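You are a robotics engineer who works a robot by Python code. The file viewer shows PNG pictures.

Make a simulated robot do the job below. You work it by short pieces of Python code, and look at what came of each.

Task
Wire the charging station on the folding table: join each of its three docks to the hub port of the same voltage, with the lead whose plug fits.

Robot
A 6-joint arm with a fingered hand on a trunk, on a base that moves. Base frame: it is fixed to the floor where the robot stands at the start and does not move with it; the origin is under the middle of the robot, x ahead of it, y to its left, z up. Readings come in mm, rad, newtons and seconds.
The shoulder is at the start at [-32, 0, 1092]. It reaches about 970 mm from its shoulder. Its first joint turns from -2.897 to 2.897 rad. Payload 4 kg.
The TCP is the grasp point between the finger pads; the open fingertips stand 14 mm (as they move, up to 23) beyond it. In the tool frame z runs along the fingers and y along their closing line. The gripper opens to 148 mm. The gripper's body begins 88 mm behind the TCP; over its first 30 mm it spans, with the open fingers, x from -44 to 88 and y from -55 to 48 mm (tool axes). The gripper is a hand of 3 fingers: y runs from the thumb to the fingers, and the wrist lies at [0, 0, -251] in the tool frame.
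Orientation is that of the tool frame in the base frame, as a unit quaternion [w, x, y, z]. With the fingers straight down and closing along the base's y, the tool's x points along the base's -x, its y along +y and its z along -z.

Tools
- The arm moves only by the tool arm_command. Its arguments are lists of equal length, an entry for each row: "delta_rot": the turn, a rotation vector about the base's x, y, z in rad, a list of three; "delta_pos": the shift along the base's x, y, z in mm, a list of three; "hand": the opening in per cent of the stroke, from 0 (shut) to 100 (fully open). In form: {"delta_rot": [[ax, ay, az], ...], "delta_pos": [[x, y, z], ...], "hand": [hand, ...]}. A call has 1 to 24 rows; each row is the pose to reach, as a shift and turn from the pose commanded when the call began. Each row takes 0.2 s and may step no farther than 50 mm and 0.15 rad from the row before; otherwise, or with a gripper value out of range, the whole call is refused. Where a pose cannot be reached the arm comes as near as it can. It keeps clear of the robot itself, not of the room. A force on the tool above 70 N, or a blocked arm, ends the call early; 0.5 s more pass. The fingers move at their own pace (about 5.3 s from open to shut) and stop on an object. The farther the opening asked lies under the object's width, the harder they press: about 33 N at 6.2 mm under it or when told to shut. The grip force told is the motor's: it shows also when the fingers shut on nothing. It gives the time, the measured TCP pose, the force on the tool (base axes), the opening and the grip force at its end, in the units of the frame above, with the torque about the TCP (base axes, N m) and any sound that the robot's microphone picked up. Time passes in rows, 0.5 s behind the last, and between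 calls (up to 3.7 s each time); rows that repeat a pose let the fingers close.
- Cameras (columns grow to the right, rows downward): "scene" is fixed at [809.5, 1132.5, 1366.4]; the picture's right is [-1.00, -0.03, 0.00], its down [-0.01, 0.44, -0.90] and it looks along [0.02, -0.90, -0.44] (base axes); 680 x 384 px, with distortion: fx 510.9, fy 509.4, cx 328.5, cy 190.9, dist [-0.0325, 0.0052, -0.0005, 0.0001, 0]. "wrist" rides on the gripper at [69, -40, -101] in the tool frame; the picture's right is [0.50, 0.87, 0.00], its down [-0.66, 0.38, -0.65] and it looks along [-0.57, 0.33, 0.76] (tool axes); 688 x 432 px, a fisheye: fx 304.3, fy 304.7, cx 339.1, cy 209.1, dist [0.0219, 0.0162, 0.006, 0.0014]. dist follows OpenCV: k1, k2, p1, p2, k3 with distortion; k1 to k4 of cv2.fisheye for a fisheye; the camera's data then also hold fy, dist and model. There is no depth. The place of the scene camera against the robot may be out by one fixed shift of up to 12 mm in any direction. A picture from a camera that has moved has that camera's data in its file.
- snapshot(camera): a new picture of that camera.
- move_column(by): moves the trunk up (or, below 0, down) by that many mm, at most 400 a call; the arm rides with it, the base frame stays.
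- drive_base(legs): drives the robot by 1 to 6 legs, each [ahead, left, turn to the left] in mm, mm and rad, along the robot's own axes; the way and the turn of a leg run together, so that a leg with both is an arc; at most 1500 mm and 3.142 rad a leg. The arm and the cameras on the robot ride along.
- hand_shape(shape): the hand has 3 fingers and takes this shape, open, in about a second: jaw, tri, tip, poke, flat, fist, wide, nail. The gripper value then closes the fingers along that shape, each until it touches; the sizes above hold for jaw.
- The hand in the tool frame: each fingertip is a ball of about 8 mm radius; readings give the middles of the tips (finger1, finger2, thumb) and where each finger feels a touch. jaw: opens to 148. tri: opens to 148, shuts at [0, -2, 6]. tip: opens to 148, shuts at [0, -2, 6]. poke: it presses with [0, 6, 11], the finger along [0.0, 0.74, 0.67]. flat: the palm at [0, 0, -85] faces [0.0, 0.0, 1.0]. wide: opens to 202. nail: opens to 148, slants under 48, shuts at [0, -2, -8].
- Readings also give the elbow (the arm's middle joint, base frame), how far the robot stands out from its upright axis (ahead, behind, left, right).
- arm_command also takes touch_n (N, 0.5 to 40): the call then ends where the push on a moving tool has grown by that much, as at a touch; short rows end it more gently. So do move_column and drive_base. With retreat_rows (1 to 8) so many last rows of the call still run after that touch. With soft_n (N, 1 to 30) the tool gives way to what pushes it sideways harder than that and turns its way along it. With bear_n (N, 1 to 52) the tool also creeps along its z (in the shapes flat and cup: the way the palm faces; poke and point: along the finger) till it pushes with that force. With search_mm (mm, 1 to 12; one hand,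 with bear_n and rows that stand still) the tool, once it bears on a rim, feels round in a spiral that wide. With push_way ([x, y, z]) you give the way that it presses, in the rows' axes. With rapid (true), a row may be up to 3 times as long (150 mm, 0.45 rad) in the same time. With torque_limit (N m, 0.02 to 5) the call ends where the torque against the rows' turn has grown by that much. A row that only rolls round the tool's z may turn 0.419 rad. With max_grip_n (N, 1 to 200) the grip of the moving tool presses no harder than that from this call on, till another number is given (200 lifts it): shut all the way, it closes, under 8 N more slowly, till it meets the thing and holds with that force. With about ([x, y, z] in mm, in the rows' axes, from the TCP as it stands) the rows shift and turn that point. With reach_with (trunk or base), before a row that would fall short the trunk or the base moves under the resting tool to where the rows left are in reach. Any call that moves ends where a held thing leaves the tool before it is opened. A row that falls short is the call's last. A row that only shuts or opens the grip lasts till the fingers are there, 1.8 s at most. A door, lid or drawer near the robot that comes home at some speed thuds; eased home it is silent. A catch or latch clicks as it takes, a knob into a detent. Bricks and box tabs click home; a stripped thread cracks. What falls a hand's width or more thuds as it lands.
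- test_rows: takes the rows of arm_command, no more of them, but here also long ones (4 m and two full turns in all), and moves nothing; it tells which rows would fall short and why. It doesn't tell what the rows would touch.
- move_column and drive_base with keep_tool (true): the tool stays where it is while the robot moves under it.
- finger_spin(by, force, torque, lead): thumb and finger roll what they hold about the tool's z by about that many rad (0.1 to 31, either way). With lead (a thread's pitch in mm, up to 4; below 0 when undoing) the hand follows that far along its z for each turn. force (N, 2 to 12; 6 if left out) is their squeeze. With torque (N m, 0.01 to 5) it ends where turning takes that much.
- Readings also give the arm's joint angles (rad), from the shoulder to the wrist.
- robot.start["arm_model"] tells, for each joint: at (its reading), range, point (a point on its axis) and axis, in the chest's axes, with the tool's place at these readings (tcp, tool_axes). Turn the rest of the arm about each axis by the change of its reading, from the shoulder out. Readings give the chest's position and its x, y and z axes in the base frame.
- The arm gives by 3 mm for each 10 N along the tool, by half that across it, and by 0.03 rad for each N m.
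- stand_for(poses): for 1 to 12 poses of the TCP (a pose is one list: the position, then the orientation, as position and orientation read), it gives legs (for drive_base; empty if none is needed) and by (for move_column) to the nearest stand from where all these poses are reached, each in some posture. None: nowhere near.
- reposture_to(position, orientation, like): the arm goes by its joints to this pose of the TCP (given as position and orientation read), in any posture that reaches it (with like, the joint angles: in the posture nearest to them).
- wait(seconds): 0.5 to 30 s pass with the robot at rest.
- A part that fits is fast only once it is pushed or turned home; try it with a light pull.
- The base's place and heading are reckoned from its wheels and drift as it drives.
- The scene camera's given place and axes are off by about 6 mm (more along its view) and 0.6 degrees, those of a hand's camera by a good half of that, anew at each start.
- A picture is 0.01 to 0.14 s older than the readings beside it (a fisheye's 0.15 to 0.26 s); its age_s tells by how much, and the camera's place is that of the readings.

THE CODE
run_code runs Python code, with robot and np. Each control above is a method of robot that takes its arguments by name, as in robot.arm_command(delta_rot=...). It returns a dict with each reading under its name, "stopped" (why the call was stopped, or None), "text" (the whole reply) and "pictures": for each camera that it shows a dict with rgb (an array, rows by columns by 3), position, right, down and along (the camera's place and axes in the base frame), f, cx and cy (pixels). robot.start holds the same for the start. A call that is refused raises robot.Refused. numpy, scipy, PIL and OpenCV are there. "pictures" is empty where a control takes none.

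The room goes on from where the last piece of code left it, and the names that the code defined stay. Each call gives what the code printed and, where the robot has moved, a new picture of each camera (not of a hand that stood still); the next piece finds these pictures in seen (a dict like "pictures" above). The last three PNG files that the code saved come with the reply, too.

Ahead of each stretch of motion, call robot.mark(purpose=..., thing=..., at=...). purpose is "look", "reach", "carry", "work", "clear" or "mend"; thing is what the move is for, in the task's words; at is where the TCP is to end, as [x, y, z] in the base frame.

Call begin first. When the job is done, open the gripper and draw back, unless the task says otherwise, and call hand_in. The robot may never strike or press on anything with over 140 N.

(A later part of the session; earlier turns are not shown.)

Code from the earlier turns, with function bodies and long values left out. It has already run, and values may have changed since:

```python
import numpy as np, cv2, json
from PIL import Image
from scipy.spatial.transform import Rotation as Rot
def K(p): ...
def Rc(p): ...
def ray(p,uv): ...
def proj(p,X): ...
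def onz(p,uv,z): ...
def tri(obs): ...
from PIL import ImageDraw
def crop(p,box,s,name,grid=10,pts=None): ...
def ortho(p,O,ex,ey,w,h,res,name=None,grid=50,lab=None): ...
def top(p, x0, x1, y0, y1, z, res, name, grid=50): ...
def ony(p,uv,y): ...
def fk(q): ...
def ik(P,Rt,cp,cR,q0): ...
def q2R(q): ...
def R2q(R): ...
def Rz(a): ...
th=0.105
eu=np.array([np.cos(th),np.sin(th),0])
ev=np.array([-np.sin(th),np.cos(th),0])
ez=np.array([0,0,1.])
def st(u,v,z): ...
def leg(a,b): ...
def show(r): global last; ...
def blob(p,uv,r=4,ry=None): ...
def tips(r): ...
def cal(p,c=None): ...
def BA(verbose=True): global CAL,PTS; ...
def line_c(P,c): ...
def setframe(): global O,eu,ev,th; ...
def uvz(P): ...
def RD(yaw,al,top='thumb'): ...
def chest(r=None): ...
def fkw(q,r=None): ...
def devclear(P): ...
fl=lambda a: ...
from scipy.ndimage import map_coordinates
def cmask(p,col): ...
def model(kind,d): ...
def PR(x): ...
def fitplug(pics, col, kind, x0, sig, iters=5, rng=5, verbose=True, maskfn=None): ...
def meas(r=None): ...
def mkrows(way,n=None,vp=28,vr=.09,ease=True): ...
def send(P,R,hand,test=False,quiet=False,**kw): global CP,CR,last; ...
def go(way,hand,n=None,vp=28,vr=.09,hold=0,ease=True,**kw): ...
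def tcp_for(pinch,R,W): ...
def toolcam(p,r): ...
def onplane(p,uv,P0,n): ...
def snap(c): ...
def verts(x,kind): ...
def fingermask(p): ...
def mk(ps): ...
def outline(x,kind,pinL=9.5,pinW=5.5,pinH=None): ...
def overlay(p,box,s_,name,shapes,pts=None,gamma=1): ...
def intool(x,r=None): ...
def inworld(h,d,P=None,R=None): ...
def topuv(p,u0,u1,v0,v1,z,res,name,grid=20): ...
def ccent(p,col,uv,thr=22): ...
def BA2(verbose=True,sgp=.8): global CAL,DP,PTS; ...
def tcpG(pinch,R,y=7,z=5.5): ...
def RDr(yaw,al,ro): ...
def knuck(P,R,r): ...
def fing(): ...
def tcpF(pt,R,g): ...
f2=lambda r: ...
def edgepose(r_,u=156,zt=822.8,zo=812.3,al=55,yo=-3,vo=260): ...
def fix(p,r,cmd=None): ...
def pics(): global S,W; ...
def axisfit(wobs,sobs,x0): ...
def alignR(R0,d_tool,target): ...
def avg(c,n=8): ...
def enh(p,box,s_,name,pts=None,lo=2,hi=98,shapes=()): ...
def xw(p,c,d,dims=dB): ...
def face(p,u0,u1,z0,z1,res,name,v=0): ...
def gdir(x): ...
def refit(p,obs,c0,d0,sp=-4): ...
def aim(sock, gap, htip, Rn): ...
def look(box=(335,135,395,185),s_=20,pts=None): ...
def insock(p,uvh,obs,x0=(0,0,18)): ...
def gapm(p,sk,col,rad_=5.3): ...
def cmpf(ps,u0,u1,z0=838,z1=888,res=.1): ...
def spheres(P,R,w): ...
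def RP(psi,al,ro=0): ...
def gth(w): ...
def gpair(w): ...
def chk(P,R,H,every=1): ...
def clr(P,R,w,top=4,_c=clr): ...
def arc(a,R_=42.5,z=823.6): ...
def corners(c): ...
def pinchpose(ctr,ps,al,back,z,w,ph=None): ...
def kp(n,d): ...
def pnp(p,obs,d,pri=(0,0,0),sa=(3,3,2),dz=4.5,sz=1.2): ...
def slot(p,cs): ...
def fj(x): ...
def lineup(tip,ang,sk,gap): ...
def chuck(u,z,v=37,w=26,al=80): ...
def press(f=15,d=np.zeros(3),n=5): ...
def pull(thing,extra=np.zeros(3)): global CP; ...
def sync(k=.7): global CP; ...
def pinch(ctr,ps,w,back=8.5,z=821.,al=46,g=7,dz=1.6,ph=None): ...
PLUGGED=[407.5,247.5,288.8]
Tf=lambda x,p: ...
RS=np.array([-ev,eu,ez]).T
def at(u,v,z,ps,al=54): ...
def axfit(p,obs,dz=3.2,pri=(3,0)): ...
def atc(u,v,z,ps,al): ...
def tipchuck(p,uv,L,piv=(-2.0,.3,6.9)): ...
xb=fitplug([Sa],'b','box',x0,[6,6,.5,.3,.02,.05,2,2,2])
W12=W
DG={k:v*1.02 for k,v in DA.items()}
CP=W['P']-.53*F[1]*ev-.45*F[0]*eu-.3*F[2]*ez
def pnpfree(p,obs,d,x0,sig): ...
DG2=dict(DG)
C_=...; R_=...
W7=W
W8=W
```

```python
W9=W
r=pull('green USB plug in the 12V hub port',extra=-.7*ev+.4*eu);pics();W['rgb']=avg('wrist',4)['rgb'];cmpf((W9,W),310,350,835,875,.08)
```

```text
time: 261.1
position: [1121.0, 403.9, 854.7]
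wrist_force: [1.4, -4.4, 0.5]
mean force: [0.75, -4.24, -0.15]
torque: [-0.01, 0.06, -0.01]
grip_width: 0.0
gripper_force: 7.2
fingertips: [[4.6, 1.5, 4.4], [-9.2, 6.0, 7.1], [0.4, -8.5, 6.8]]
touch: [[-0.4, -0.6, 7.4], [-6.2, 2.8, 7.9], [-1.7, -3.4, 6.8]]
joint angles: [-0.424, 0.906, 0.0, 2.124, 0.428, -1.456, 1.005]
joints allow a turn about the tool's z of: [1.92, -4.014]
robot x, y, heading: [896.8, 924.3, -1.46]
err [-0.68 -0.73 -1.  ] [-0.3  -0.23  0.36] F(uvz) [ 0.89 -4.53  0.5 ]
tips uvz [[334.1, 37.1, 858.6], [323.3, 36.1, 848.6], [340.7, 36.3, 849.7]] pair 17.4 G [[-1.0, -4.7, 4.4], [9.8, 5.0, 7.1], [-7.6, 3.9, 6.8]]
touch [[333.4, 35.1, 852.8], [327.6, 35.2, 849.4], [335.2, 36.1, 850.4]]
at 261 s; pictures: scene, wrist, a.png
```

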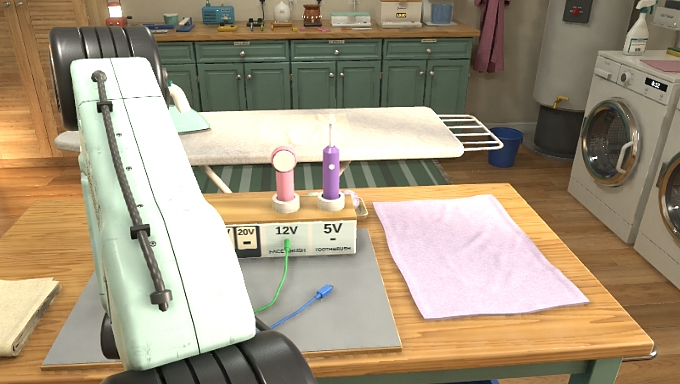

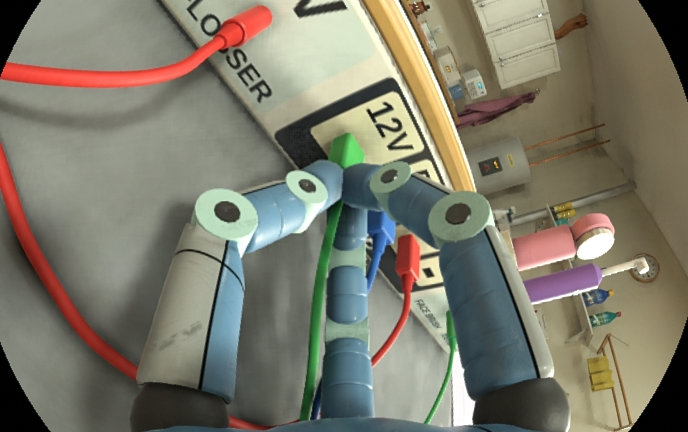

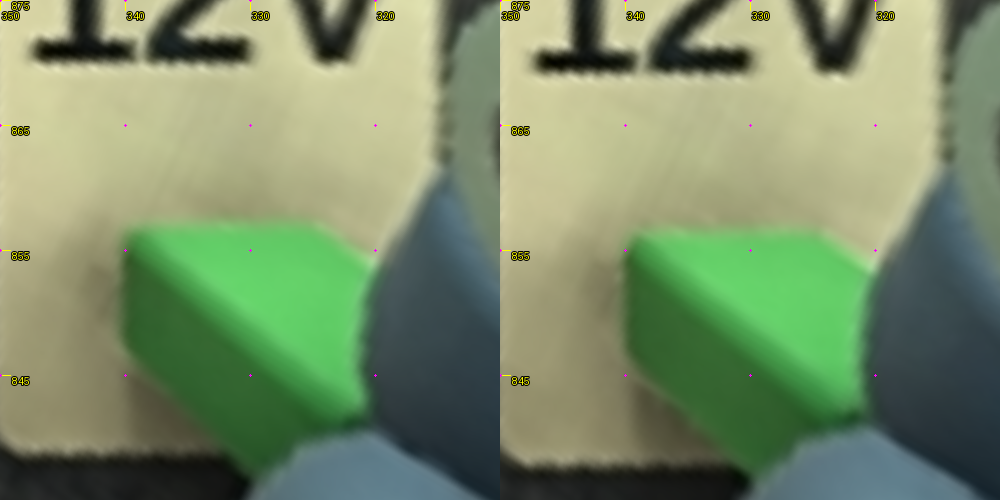

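```python
PLUGGED.append(330.7)
Sa=avg('scene',8);SC0=Sa
topuv(Sa,0,220,0,220,818,.25,'a.png')
xb=fitplug([Sa,W12],'b','box',xb,[6,6,.5,.3,.02,.05,2,2,2]);print(uvz(xb[:3]),np.degrees(xb[3]-th-np.pi))
topuv(W12,30,110,75,150,822.7,.1,'b.png',10)
enh(W12,(235,345,315,415),12,'c.png',lo=.5,hi=99.9)
```

```text
b box [847.72 446.19 820.42] ypr [233.32   0.    -0.06] dims [26.98 11.24 10.32] n [14, 62] rms 0.36 sd [0.24 0.12 0.21] [0.81 0.95 2.08]
[ 66.37 115.27 820.42] 46.81229128094472
at 261 s; pictures: a.png, b.png, c.png
```

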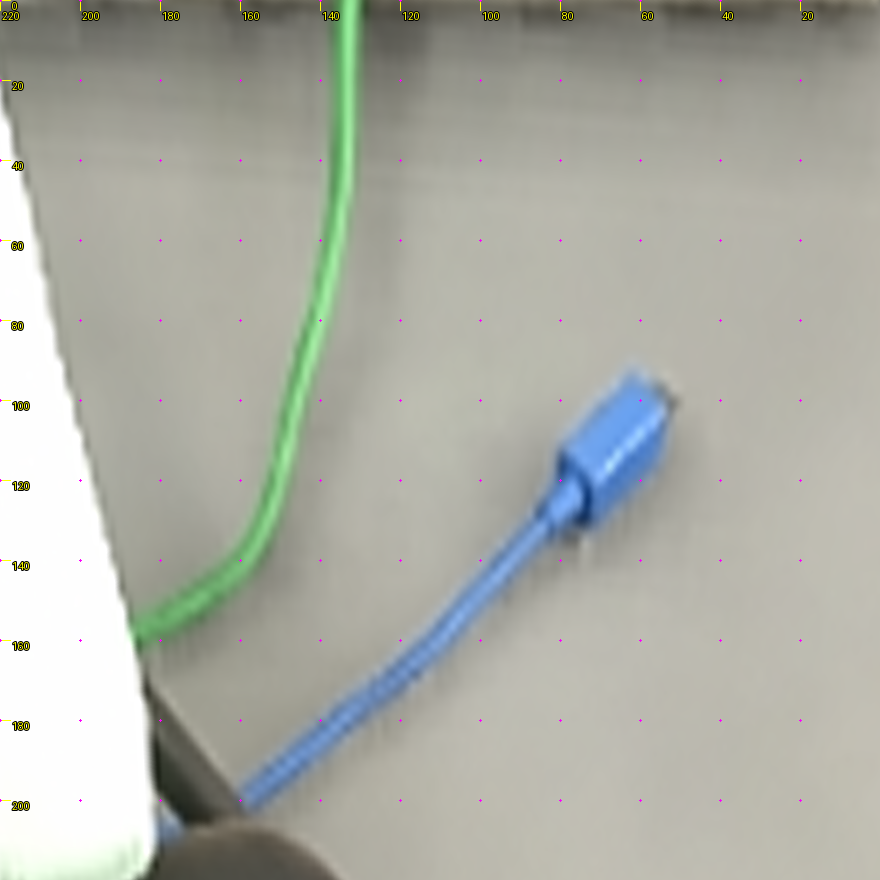

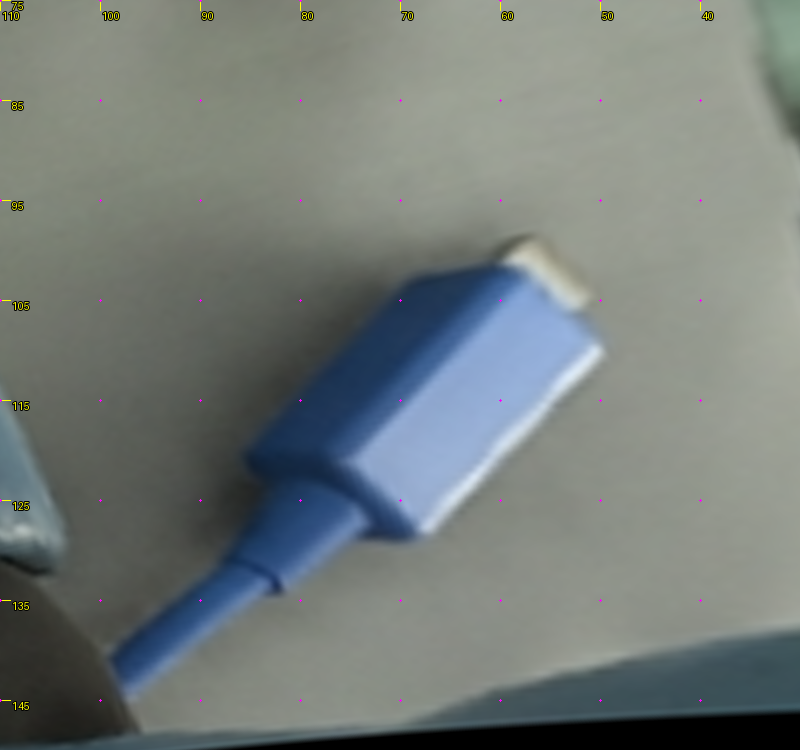

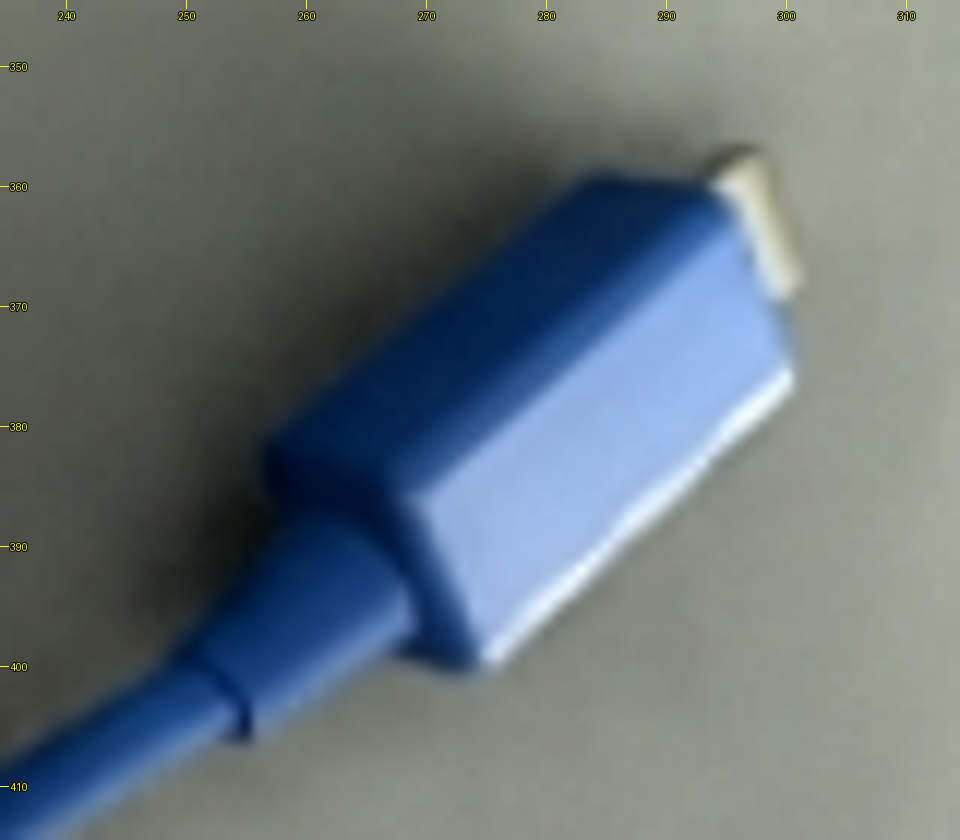

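```python
CP,CR=W['P'].copy(),W['R'].copy();print(uvz(CP))
ctr=(64.3,114.3);ps=47
Ph,Rh=pinchpose(ctr,ps,46,9.5,834,22)
Pc=CP+5*ev+40*ez
P0=np.array([CP,CP+ev+3*ez,CP+2*ev+12*ez,CP+3*ev+25*ez,Pc]);R0=np.array([CR]*5)
_CP=CP.copy();CP=Pc
way=[(st(290,65,935),RP(85,70)),(st(150,100,935),RP(62,54)),(Ph+35*ez+4*eu,RP(ps+2,46)),(Ph,Rh)]
P,R=mkrows(way,n=19);CP=_CP
chk(np.vstack([P0,P]),np.concatenate([R0,R]),22,2)
# green cord near the d12 dock, from the scene picture with assumed heights
gc=np.array([onz(cal(Sa),proj(cal(Sa),st(u,v,818))[0],z) for u,v,z in [(133,0,848),(134,40,840),(141,80,830),(150,115,821),(158,140,816),(185,157,816)]]);print([uvz(g).round(0).tolist() for g in gc])
G_=np.concatenate([np.linspace(gc[i],gc[i+1],10) for i in range(len(gc)-1)])
Pp,Rp=pinchpose(ctr,ps,46,9.5,820,22)
print(sorted([(round(float(np.linalg.norm(G_-c,axis=1).min()-rr-2.2),1),n) for n,c,rr in spheres(Pp,Rp,22)])[:4])
for pose in [(Pp,Rp),(tcpF(st(43,44,856),RP(90,47),[1,7,6]),RP(90,47)),(tcpF(st(43,25,856),RP(90,47),[1,7,6]),RP(90,47)),(tcpF(st(43,33,853),RP(90,80),[0,0,5]),RP(90,80))]: chk([pose[0]],[pose[1]],5)
send(np.vstack([P0,P]),np.concatenate([R0,R]),22,test=True)
```

```text
[333.05  42.47 855.8 ]
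0 [333.  42. 856.] [-0.42  0.91 -0.    2.12  0.43 -1.46  1.01] 0.0 [(0.5, 'f2_0', 'plug330'), (4.5, 'th_0', 'plug330')]
2 [333.  44. 868.] [-0.43  0.87 -0.    2.15  0.43 -1.45  1.  ] 0.0 [(-0.8, 'f2_0', 'plug330'), (3.6, 'th_0', 'plug330')]
4 [333.  47. 896.] [-0.44  0.79  0.    2.2   0.44 -1.42  0.99] 0.0 [(21.4, 'f2_0', 'plug330'), (23.3, 'th_0', 'plug330')]
6 [316.  54. 911.] [-0.42  0.7  -0.    2.25  0.47 -1.32  0.97] 0.0 [(36.0, 'th_0', 'plug330'), (36.9, 'f2_0', 'plug288')]
8 [293.  63. 930.] [-0.4   0.57  0.    2.31  0.52 -1.17  0.93] 0.0 [(54.1, 'th_0', 'station'), (56.6, 'f2_0', 'station')]
10 [259.  73. 935.] [-0.37  0.49 -0.    2.34  0.6  -1.06  0.91] 0.0 [(64.0, 'th_0', 'station'), (65.2, 'th_0', 'plug288')]
12 [219.  83. 935.] [-0.32  0.43  0.    2.36  0.7  -0.95  0.87] 0.0 [(69.2, 'th_0', 'plug247'), (72.6, 'th_0', 'station')]
14 [177.  93. 935.] [-0.26  0.38  0.    2.35  0.82 -0.84  0.8 ] 0.0 [(81.7, 'th_0', 'station'), (83.9, 'f1_0', 'station')]
16 [138. 103. 926.] [-0.19  0.37  0.    2.34  0.92 -0.75  0.74] 0.0 [(74.4, 'th_0', 'plug130'), (84.2, 'f2_0', 'plug130')]
18 [105. 112. 903.] [-0.13  0.4  -0.    2.32  0.96 -0.7   0.75] 0.0 [(64.6, 'th_0', 'plug130'), (76.3, 'th_1', 'plug130')]
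20 [ 79. 118. 881.] [-0.07  0.44 -0.    2.29  1.   -0.66  0.74] 0.0 [(57.8, 'f2_1', 'mat'), (57.8, 'th_1', 'mat')]
22 [ 71. 120. 856.] [-0.06  0.52  0.    2.27  0.97 -0.68  0.81] 0.0 [(32.9, 'f2_1', 'mat'), (32.9, 'th_1', 'mat')]
23 [ 69. 120. 845.] [-0.06  0.55 -0.    2.26  0.96 -0.7   0.84] 0.0 [(21.9, 'f2_1', 'mat'), (21.9, 'th_1', 'mat')]
[[132.0, 46.0, 848.0], [133.0, 72.0, 840.0], [140.0, 96.0, 830.0], [150.0, 119.0, 821.0], [158.0, 137.0, 816.0], [185.0, 155.0, 816.0]]
[(13.1, 'th_2'), (21.3, 'th_m'), (32.8, 'th_1'), (33.4, 'th_p')]
0 [ 69. 120. 831.] [-0.06  0.59 -0.    2.25  0.93 -0.71  0.87] 0.0 [(10.9, 'f2_1', 'mat'), (10.9, 'th_1', 'mat')]
0 [ 44.  44. 865.] [ 0.31  0.55 -0.    2.12 -0.5  -0.55  1.31] 0.0 [(24.1, 'f1_0', 'station'), (30.7, 'f1_1', 'station')]
0 [ 44.  25. 865.] [ 0.29  0.57 -0.    2.06 -0.51 -0.51  1.34] 0.0 [(5.1, 'f1_0', 'station'), (11.7, 'f1_1', 'station')]
0 [ 43.  38. 854.] [ 0.34  0.9  -0.    2.15 -0.34 -1.48  1.08] 0.0 [(13.5, 'palm', 'mat'), (14.2, 'f2_2', 'mat')]
every row is in reach
fingertips at the last pose, as now bent (base frame): [[846.0, 446.0, 845.0], [841.0, 457.0, 837.0], [854.0, 447.0, 838.0]]
at 261 s; pictures: scene, wrist
```

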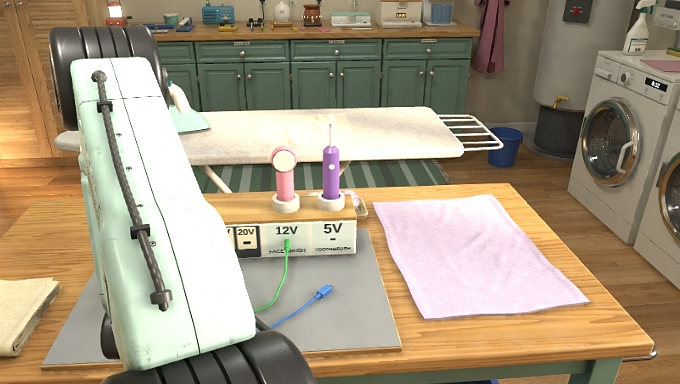

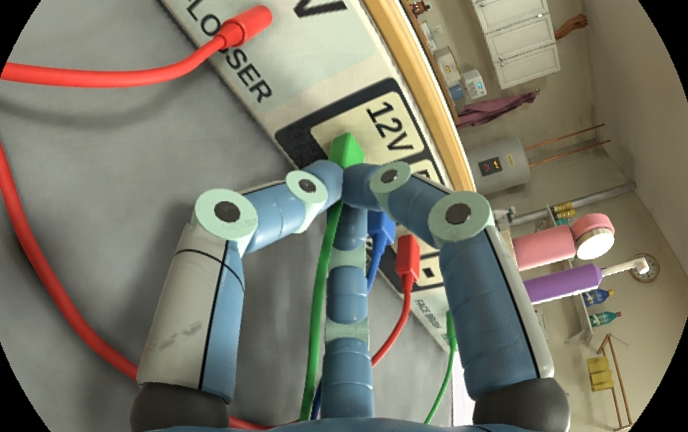

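```python
robot.mark(purpose='clear',thing='green USB plug in the 12V hub port',at=fl(Pc))
P0[1:]-=.8*eu
r=send(P0,R0,22);pics();Wrel=W
robot.mark(purpose='reach',thing='USB-C plug of the blue lead',at=fl(Ph))
P=np.vstack([P,P[-1:]]);R=np.concatenate([R,R[-1:]])
r=send(P,R,22);fing();pics();W['rgb']=avg('wrist',5)['rgb'];topuv(W,30,110,75,150,822.7,.1,'a.png',10);print(uvz(CP),uvz(W['P']))
```

```text
time: 263.6
position: [1120.1, 410.3, 896.1]
wrist_force: [-0.7, 0.4, 0.1]
torque: [-0.01, 0.02, -0.01]
grip_width: 22.6
gripper_force: 0.2
fingertips: [[17.1, 9.7, 5.7], [-17.4, 10.0, 6.5], [0.5, -19.3, 5.5]]
joint angles: [-0.435, 0.791, 0.0, 2.203, 0.44, -1.422, 0.988]
joints allow a turn about the tool's z of: [1.92, -3.84]
robot x, y, heading: [896.8, 924.3, -1.46]
err [0.52 1.34 0.3 ] [ 0.03  0.02 -0.01] F(uvz) [-0.65  0.48  0.1 ]
time: 267.8
position: [848.0, 451.8, 845.9]
wrist_force: [-0.8, -0.5, -0.5]
torque: [0.0, -0.03, 0.01]
grip_width: 22.6
gripper_force: 0.1
fingertips: [[17.1, 9.7, 5.7], [-17.4, 10.0, 6.5], [0.5, -19.3, 5.5]]
joint angles: [-0.054, 0.546, 0.0, 2.26, 0.96, -0.695, 0.831]
joints allow a turn about the tool's z of: [2.094, -3.84]
robot x, y, heading: [896.8, 924.3, -1.46]
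err [-2.2   0.84  0.69] [0.24 0.16 0.21] F(uvz) [-0.85 -0.41 -0.5 ]
tips uvz [[55.4, 107.6, 856.1], [56.1, 134.4, 834.2], [81.4, 111.1, 835.4]] pair 34.3 G [[-0.1, -19.7, 5.7], [17.4, 10.1, 6.5], [-17.0, 9.2, 5.5]]
[ 69.37 119.74 845.21] [ 67.84 121.83 845.72]
at 268 s; pictures: scene, wrist, a.png
```

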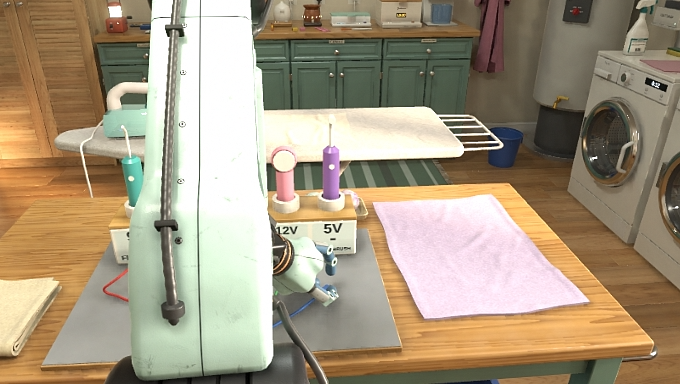

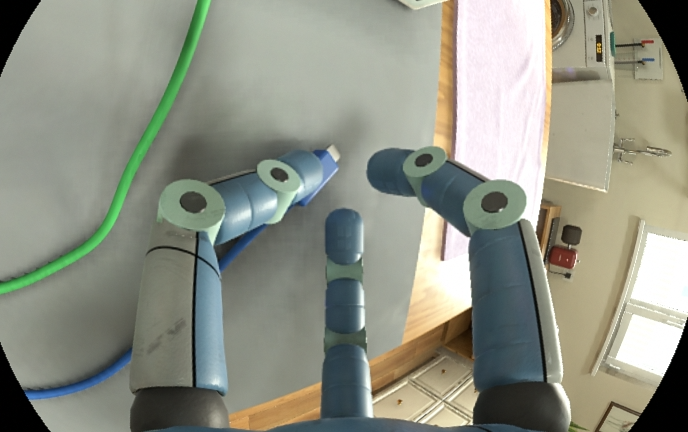

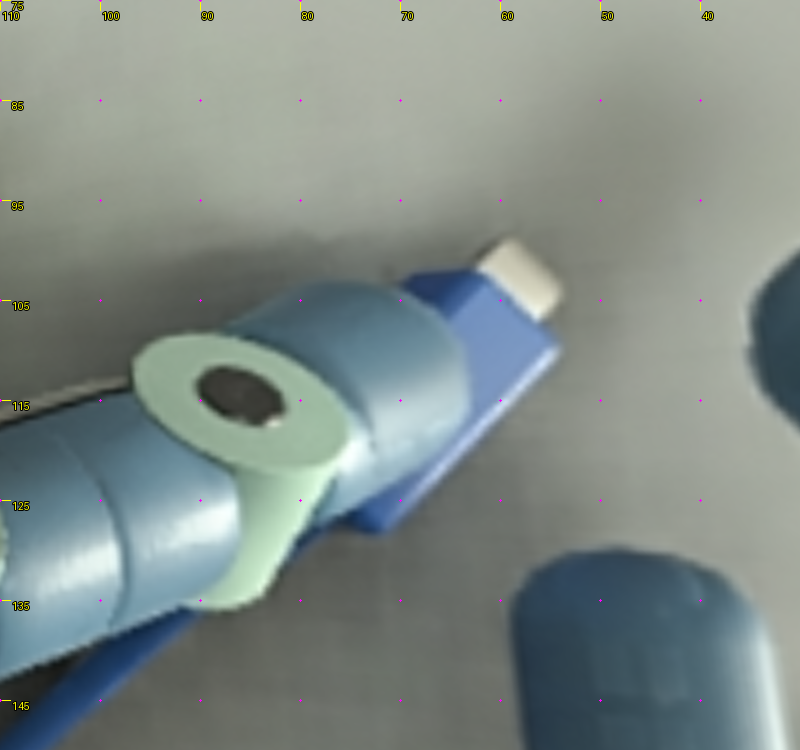

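```python
Whc=W
sync(.9);ctr=(66.8,115.0);ps=46.9
robot.mark(purpose='reach',thing='USB-C plug of the blue lead',at=fl(pinchpose(ctr,ps,46,10,819.4,22)[0]))
r=pinch(ctr,ps,w=22,back=10,z=821.0,dz=1.8);pics();W['rgb']=avg('wrist',5)['rgb'];crop(W,(290,110,400,230),7,'a.png');topuv(W,40,100,90,145,822.7,.08,'b.png',10);print(uvz(W['P']),uvz(meas()[0]))
```

```text
time: 269.7
position: [854.1, 451.1, 830.5]
wrist_force: [1.7, -0.6, 3.0]
torque: [-0.07, -0.04, 0.03]
grip_width: 10.6
gripper_force: 6.5
fingertips: [[4.4, 3.5, 3.6], [-12.9, 8.4, 5.5], [-0.4, -14.8, 4.3]]
touch: [[-0.7, 2.9, 12.1], [-8.9, 2.6, 5.0], [-4.0, -12.9, 9.7]]
joint angles: [-0.07, 0.59, 0.0, 2.241, 0.958, -0.714, 0.862]
joints allow a turn about the tool's z of: [2.094, -3.84]
robot x, y, heading: [896.8, 924.3, -1.46]
err [ 1.19 -1.23  0.09] [0.17 0.06 0.01] F(uvz) [ 1.62 -0.79  3.  ]
tips uvz [[68.2, 115.3, 832.0], [63.8, 129.5, 821.7], [84.0, 112.5, 821.9]] pair 26.4 G [[0.8, -5.6, 3.6], [13.7, 7.0, 5.5], [-12.6, 7.7, 4.3]]
touch [[64.8, 114.6, 822.7], [68.9, 124.7, 822.4], [79.9, 113.1, 816.6]]
[ 73.54 120.02 830.29] [ 73.26 119.43 830.5 ]
at 270 s; pictures: scene, wrist, a.png, b.png
```

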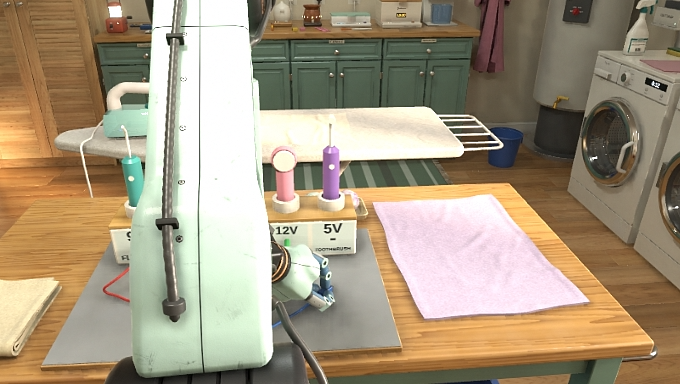

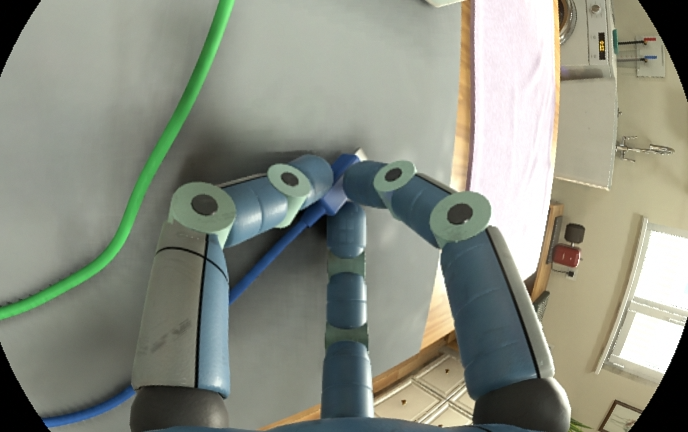

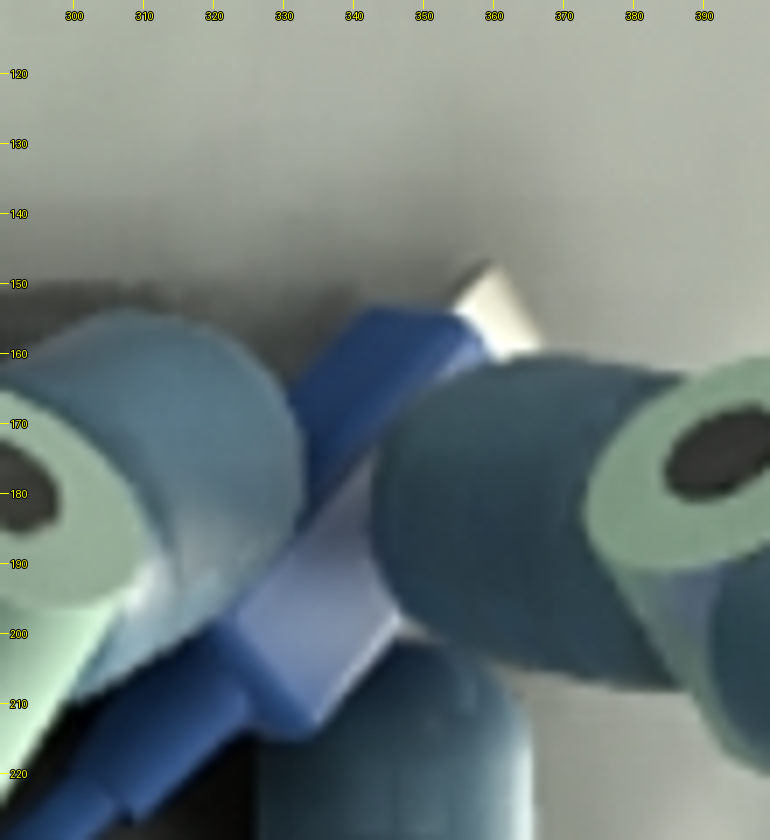

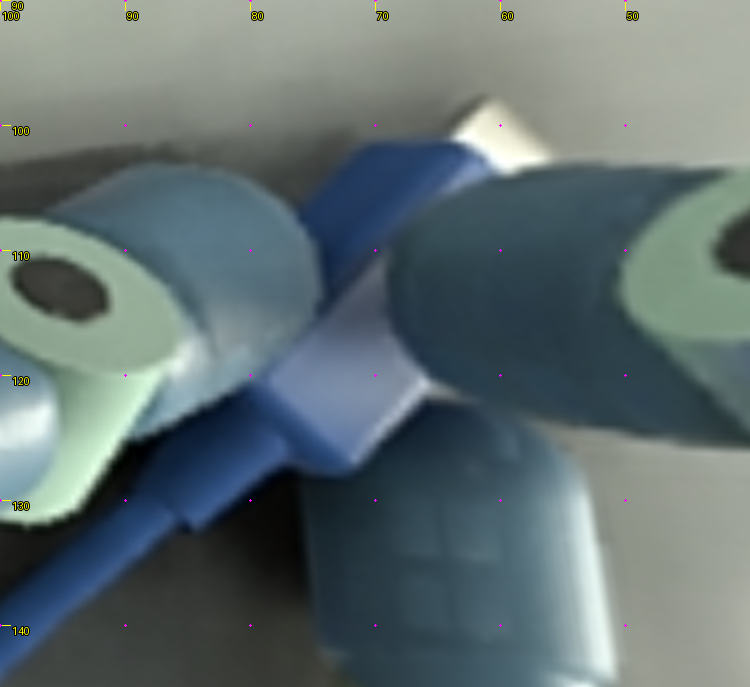

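```python
Wc0=W
Pf=tcpF(st(43,42,856),RP(90,47),[1,7,5.5])
robot.mark(purpose='carry',thing='USB-C plug of the blue lead to the 5V toothbrush dock',at=fl(Pf))
P=np.array([CP+2*ez,CP+5*ez,CP+10*ez,CP+17*ez-ev-.5*eu,CP+24*ez-4*ev-3*eu]);r=send(P,np.array([CR]*5),0);fing();pics();crop(W,(290,110,400,230),7,'a.png')
```

```text
time: 271.1
position: [851.2, 447.9, 851.8]
wrist_force: [-0.1, 0.0, 0.5]
torque: [0.02, -0.01, 0.01]
grip_width: 8.7
gripper_force: 4.8
fingertips: [[2.1, 1.3, 3.8], [-11.3, 7.5, 5.9], [-0.7, -13.9, 5.8]]
touch: [[-3.3, 1.6, 9.8], [-8.1, 3.0, 5.9], [-2.0, -9.1, 6.0]]
joint angles: [-0.059, 0.529, 0.0, 2.246, 1.005, -0.679, 0.787]
joints allow a turn about the tool's z of: [2.094, -3.665]
robot x, y, heading: [896.8, 924.3, -1.46]
err [ 0.82 -0.12 -2.61] [ 0.25  0.08 -0.1 ] F(uvz) [-0.1   0.01  0.5 ]
tips uvz [[66.9, 113.4, 850.9], [61.1, 124.9, 843.4], [79.3, 109.4, 842.3]] pair 23.9 G [[0.1, -2.5, 3.8], [12.1, 6.0, 5.9], [-11.7, 7.6, 5.8]]
touch [[63.9, 114.6, 843.5], [64.9, 120.9, 843.8], [75.1, 111.9, 843.1]]
at 271 s; pictures: scene, wrist, a.png
```

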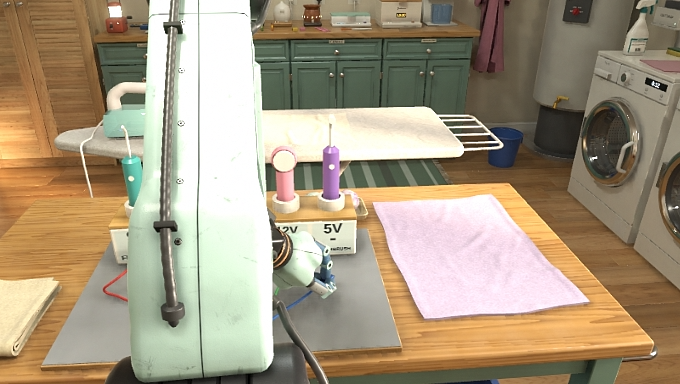

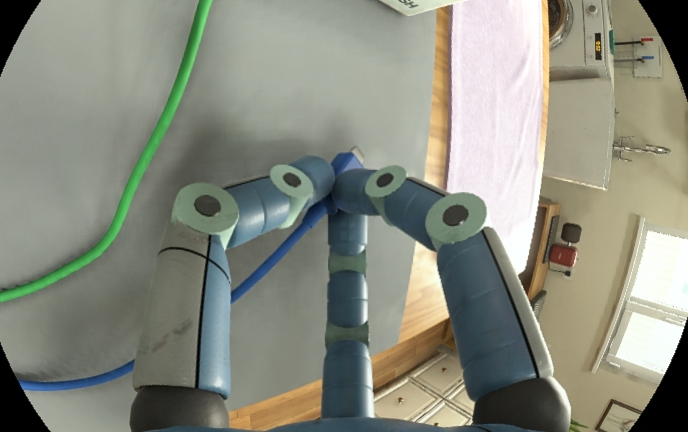

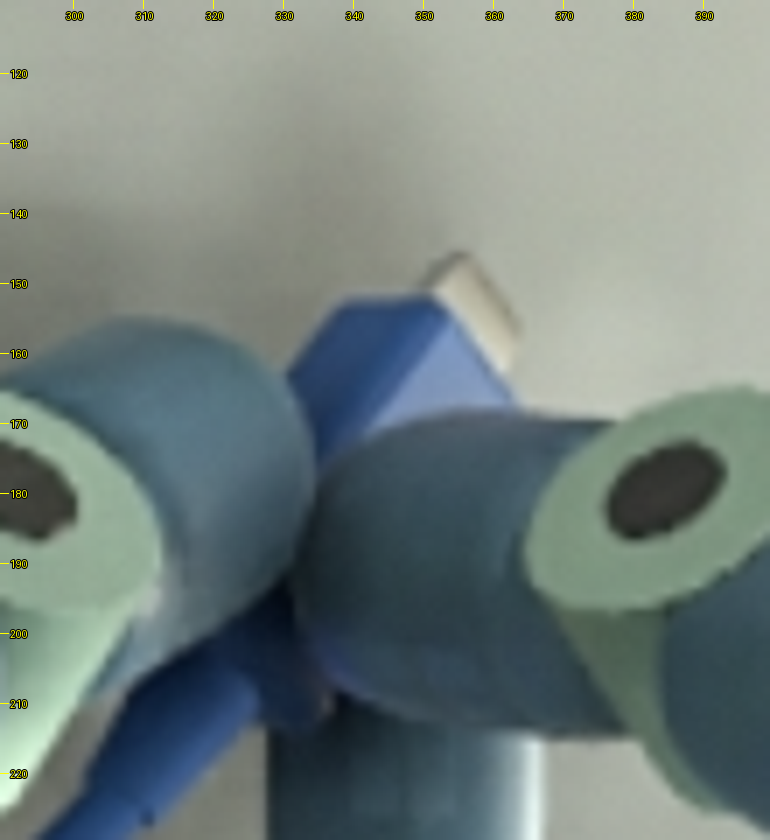

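```python
Wc1=W
r=go([(st(55,85,868),RP(68,46.5)),(Pf,RP(90,48))],0,n=11,hold=1);fing();pics();W['rgb']=avg('wrist',6)['rgb']
enh(W,(325,112,395,172),14,'a.png',lo=0.5,hi=99.5);enh(W,(292,185,352,235),14,'b.png',lo=.5,hi=70)
```

```text
time: 273.7
position: [833.9, 369.7, 864.0]
wrist_force: [0.1, -0.4, 0.3]
torque: [0.0, -0.02, 0.0]
grip_width: 9.8
gripper_force: 2.9
fingertips: [[3.2, 1.8, 3.7], [-12.5, 7.2, 7.4], [-0.7, -13.9, 5.8]]
touch: [-, [-8.8, 2.5, 6.3], [-2.4, -8.7, 6.4]]
joint angles: [0.304, 0.562, 0.0, 2.122, -0.476, -0.569, 1.285]
joints allow a turn about the tool's z of: [1.745, -4.189]
robot x, y, heading: [896.8, 924.3, -1.46]
err [ 0.01 -0.4  -0.87] [0.1  0.3  0.18] F(uvz) [ 0.05 -0.41  0.3 ]
tips uvz [[44.0, 35.6, 864.2], [31.4, 40.2, 853.7], [55.6, 41.7, 854.4]] pair 24.2 G [[-0.0, -3.7, 3.7], [12.5, 7.2, 7.4], [-11.7, 7.6, 5.8]]
touch [None, [37.4, 40.4, 855.1], [50.3, 40.4, 854.9]]
at 274 s; pictures: scene, wrist, a.png, b.png
```

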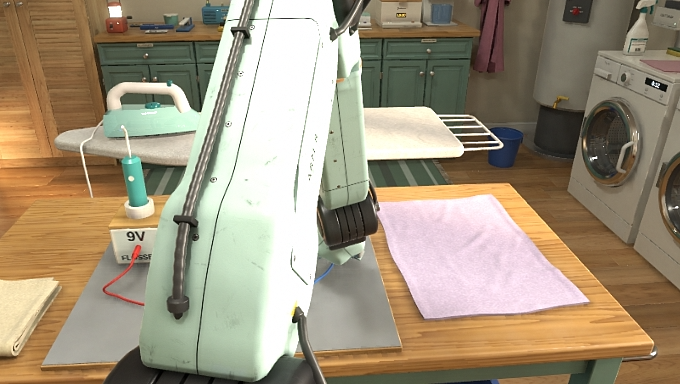

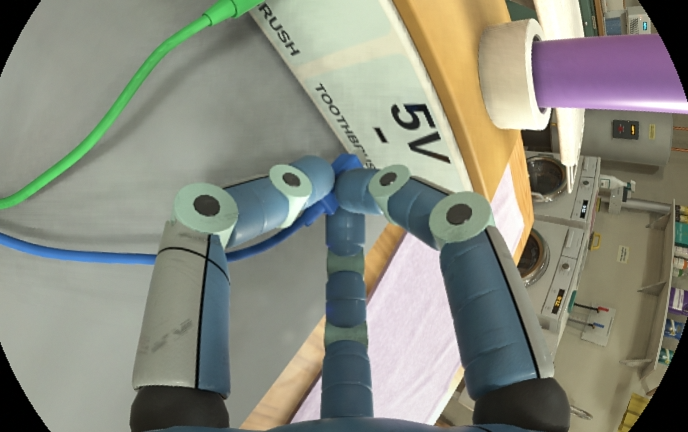

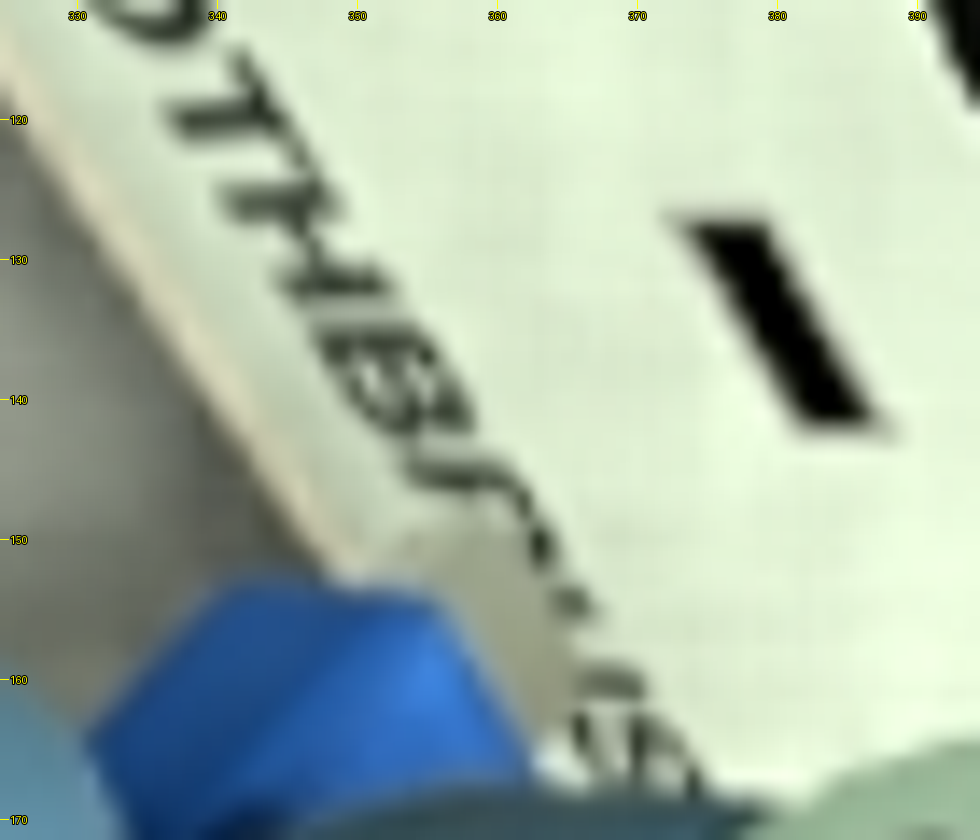

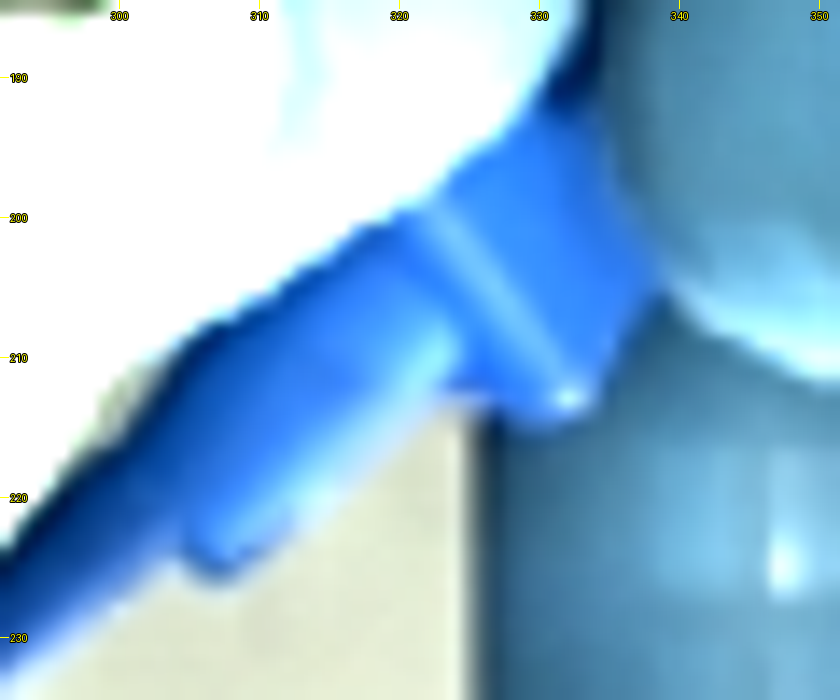

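```python
Wc2=W
from scipy.ndimage import gaussian_filter
def cn(n,d):
    L,Wd,H,rho=d[:4]
    if n[0] in 'sn': return np.array([L/2+(d[4] if n[0]=='s' else 0),d[5]/2*(1 if n[2]=='l' else -1),d[6]/2*(1 if n[1]=='t' else -1)])
    return np.array([(L/2-rho)*(1 if n[0]=='f' else -1),(Wd/2-rho)*(1 if n[2]=='l' else -1),(H/2-rho)*(1 if n[1]=='t' else -1)])
def Rpl(x): return RS@Rot.from_euler('ZYX',x[3:6],degrees=True).as_matrix()
def edgepts(p,x,d,a,b,ts):
    c=cal(p);R=Rpl(x);C=st(*x[:3]);A=C+R@cn(a,d);B=C+R@cn(b,d);X=A+np.outer(ts,B-A)
    n=np.cross(B-A,A-c['position']);n/=np.linalg.norm(n);ctr_=C if a[0] not in 'sn' else C+R[:,0]*(d[0]/2+d[4]/2)
    if n@(A-ctr_)<0: n=-n
    X=X+n*(d[3] if a[0] not in 'sn' else 0);q=proj(c,X);e=proj(c,X+(B-A)*.01)-q;e/=np.linalg.norm(e,axis=1)[:,None];nn=np.c_[e[:,1],-e[:,0]]
    nn*=np.sign(((proj(c,X+n)-q)*nn).sum(1))[:,None];return q,nn
def findedges(p,x,d,E,rg=2.5):
    Y=p['rgb'].astype(float)@[.3,.59,.11];out=[]
    for a,b,t0,t1,n in E:
        ts=np.linspace(t0,t1,n);q,nn=edgepts(p,x,d,a,b,ts);pts=[]
        for c,v in zip(q,nn):
            ss=np.arange(-rg-1,rg+1.01,.1);e=np.array([-v[1],v[0]])
            pr=np.mean([map_coordinates(Y,(c+k*e+ss[:,None]*v)[:,::-1].T,order=1) for k in (-.7,0,.7)],0)
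            g=np.abs(gaussian_filter(pr,5,order=1));g[:10]=0;g[-10:]=0;pts.append(c+ss[np.argmax(g)]*v)
        out.append((a,b,ts,np.array(pts)))
    return out
def eres(p,x,d,ob):
    r=[]
    for a,b,ts,pts in ob:
        q,nn=edgepts(p,x,d,a,b,ts);r.append(((q-pts)*nn).sum(1)/.3)
    return np.concatenate(r)
def showfit(p,x,d,ob,box,s_,name):
    enh(p,box,s_,name,lo=.5,hi=99.5);I=Image.open(name);D=ImageDraw.Draw(I);T=lambda q:(np.array(q)-box[:2]+.5)*s_
    for a,b,ts,pts in ob:
        D.line([tuple(v) for v in T(edgepts(p,x,d,a,b,np.array([0,1.]))[0])],fill=(255,255,0))
        for u,v in T(pts): D.ellipse([u-2,v-2,u+2,v+2],fill=(255,0,0))
    I.save(name)
dC=np.array([26,12.2,9.6,1.2,6.5,8.2,2.5])
E12=[('fbl','rbl',.05,.95,8),('fbl','ftl',.1,.8,3),('ftl','ftr',.1,.9,4),('ftr','rtr',.05,.95,8),('rtr','rbr',.1,.6,2),('rbl','rbr',0,.25,2),('stl','str',.2,.8,3)]
Eh=[('fbl','ftl',.1,.8,3),('ftl','ftr',.1,.9,4),('ftr','rtr',.05,.95,8),('rtr','rbr',0.05,.3,2),('stl','str',.2,.8,3),('str','ntr',.15,.4,2),('sbl','nbl',.15,.4,2)]
xs=[np.array([62.8,115.1,818,-43,0,0.]),np.array([66.9,115,818,-43,0,0.])]
obs_=[findedges(W12,xs[0],dC,E12,1.8),findedges(Whc,xs[1],dC,Eh,1.8)]
showfit(W12,xs[0],dC,obs_[0],(245,345,315,410),12,'a.png');showfit(Whc,xs[1],dC,obs_[1],(285,135,355,215),11,'b.png')
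E2=[('fbl','rbl',.03,.3,5),('fbl','ftl',.1,.9,4),('ftl','ftr',.1,.7,4),('ftr','rtr',.85,.98,3),('rtr','rbr',0.0,.15,2),('stl','str',.2,.8,3)]
x2=np.array([43.5,32,852,0,-2,0.]);o2=findedges(W,x2,dC,E2);showfit(W,x2,dC,o2,(300,135,385,230),10,'c.png')
```

```text
at 274 s; pictures: a.png, b.png, c.png
```

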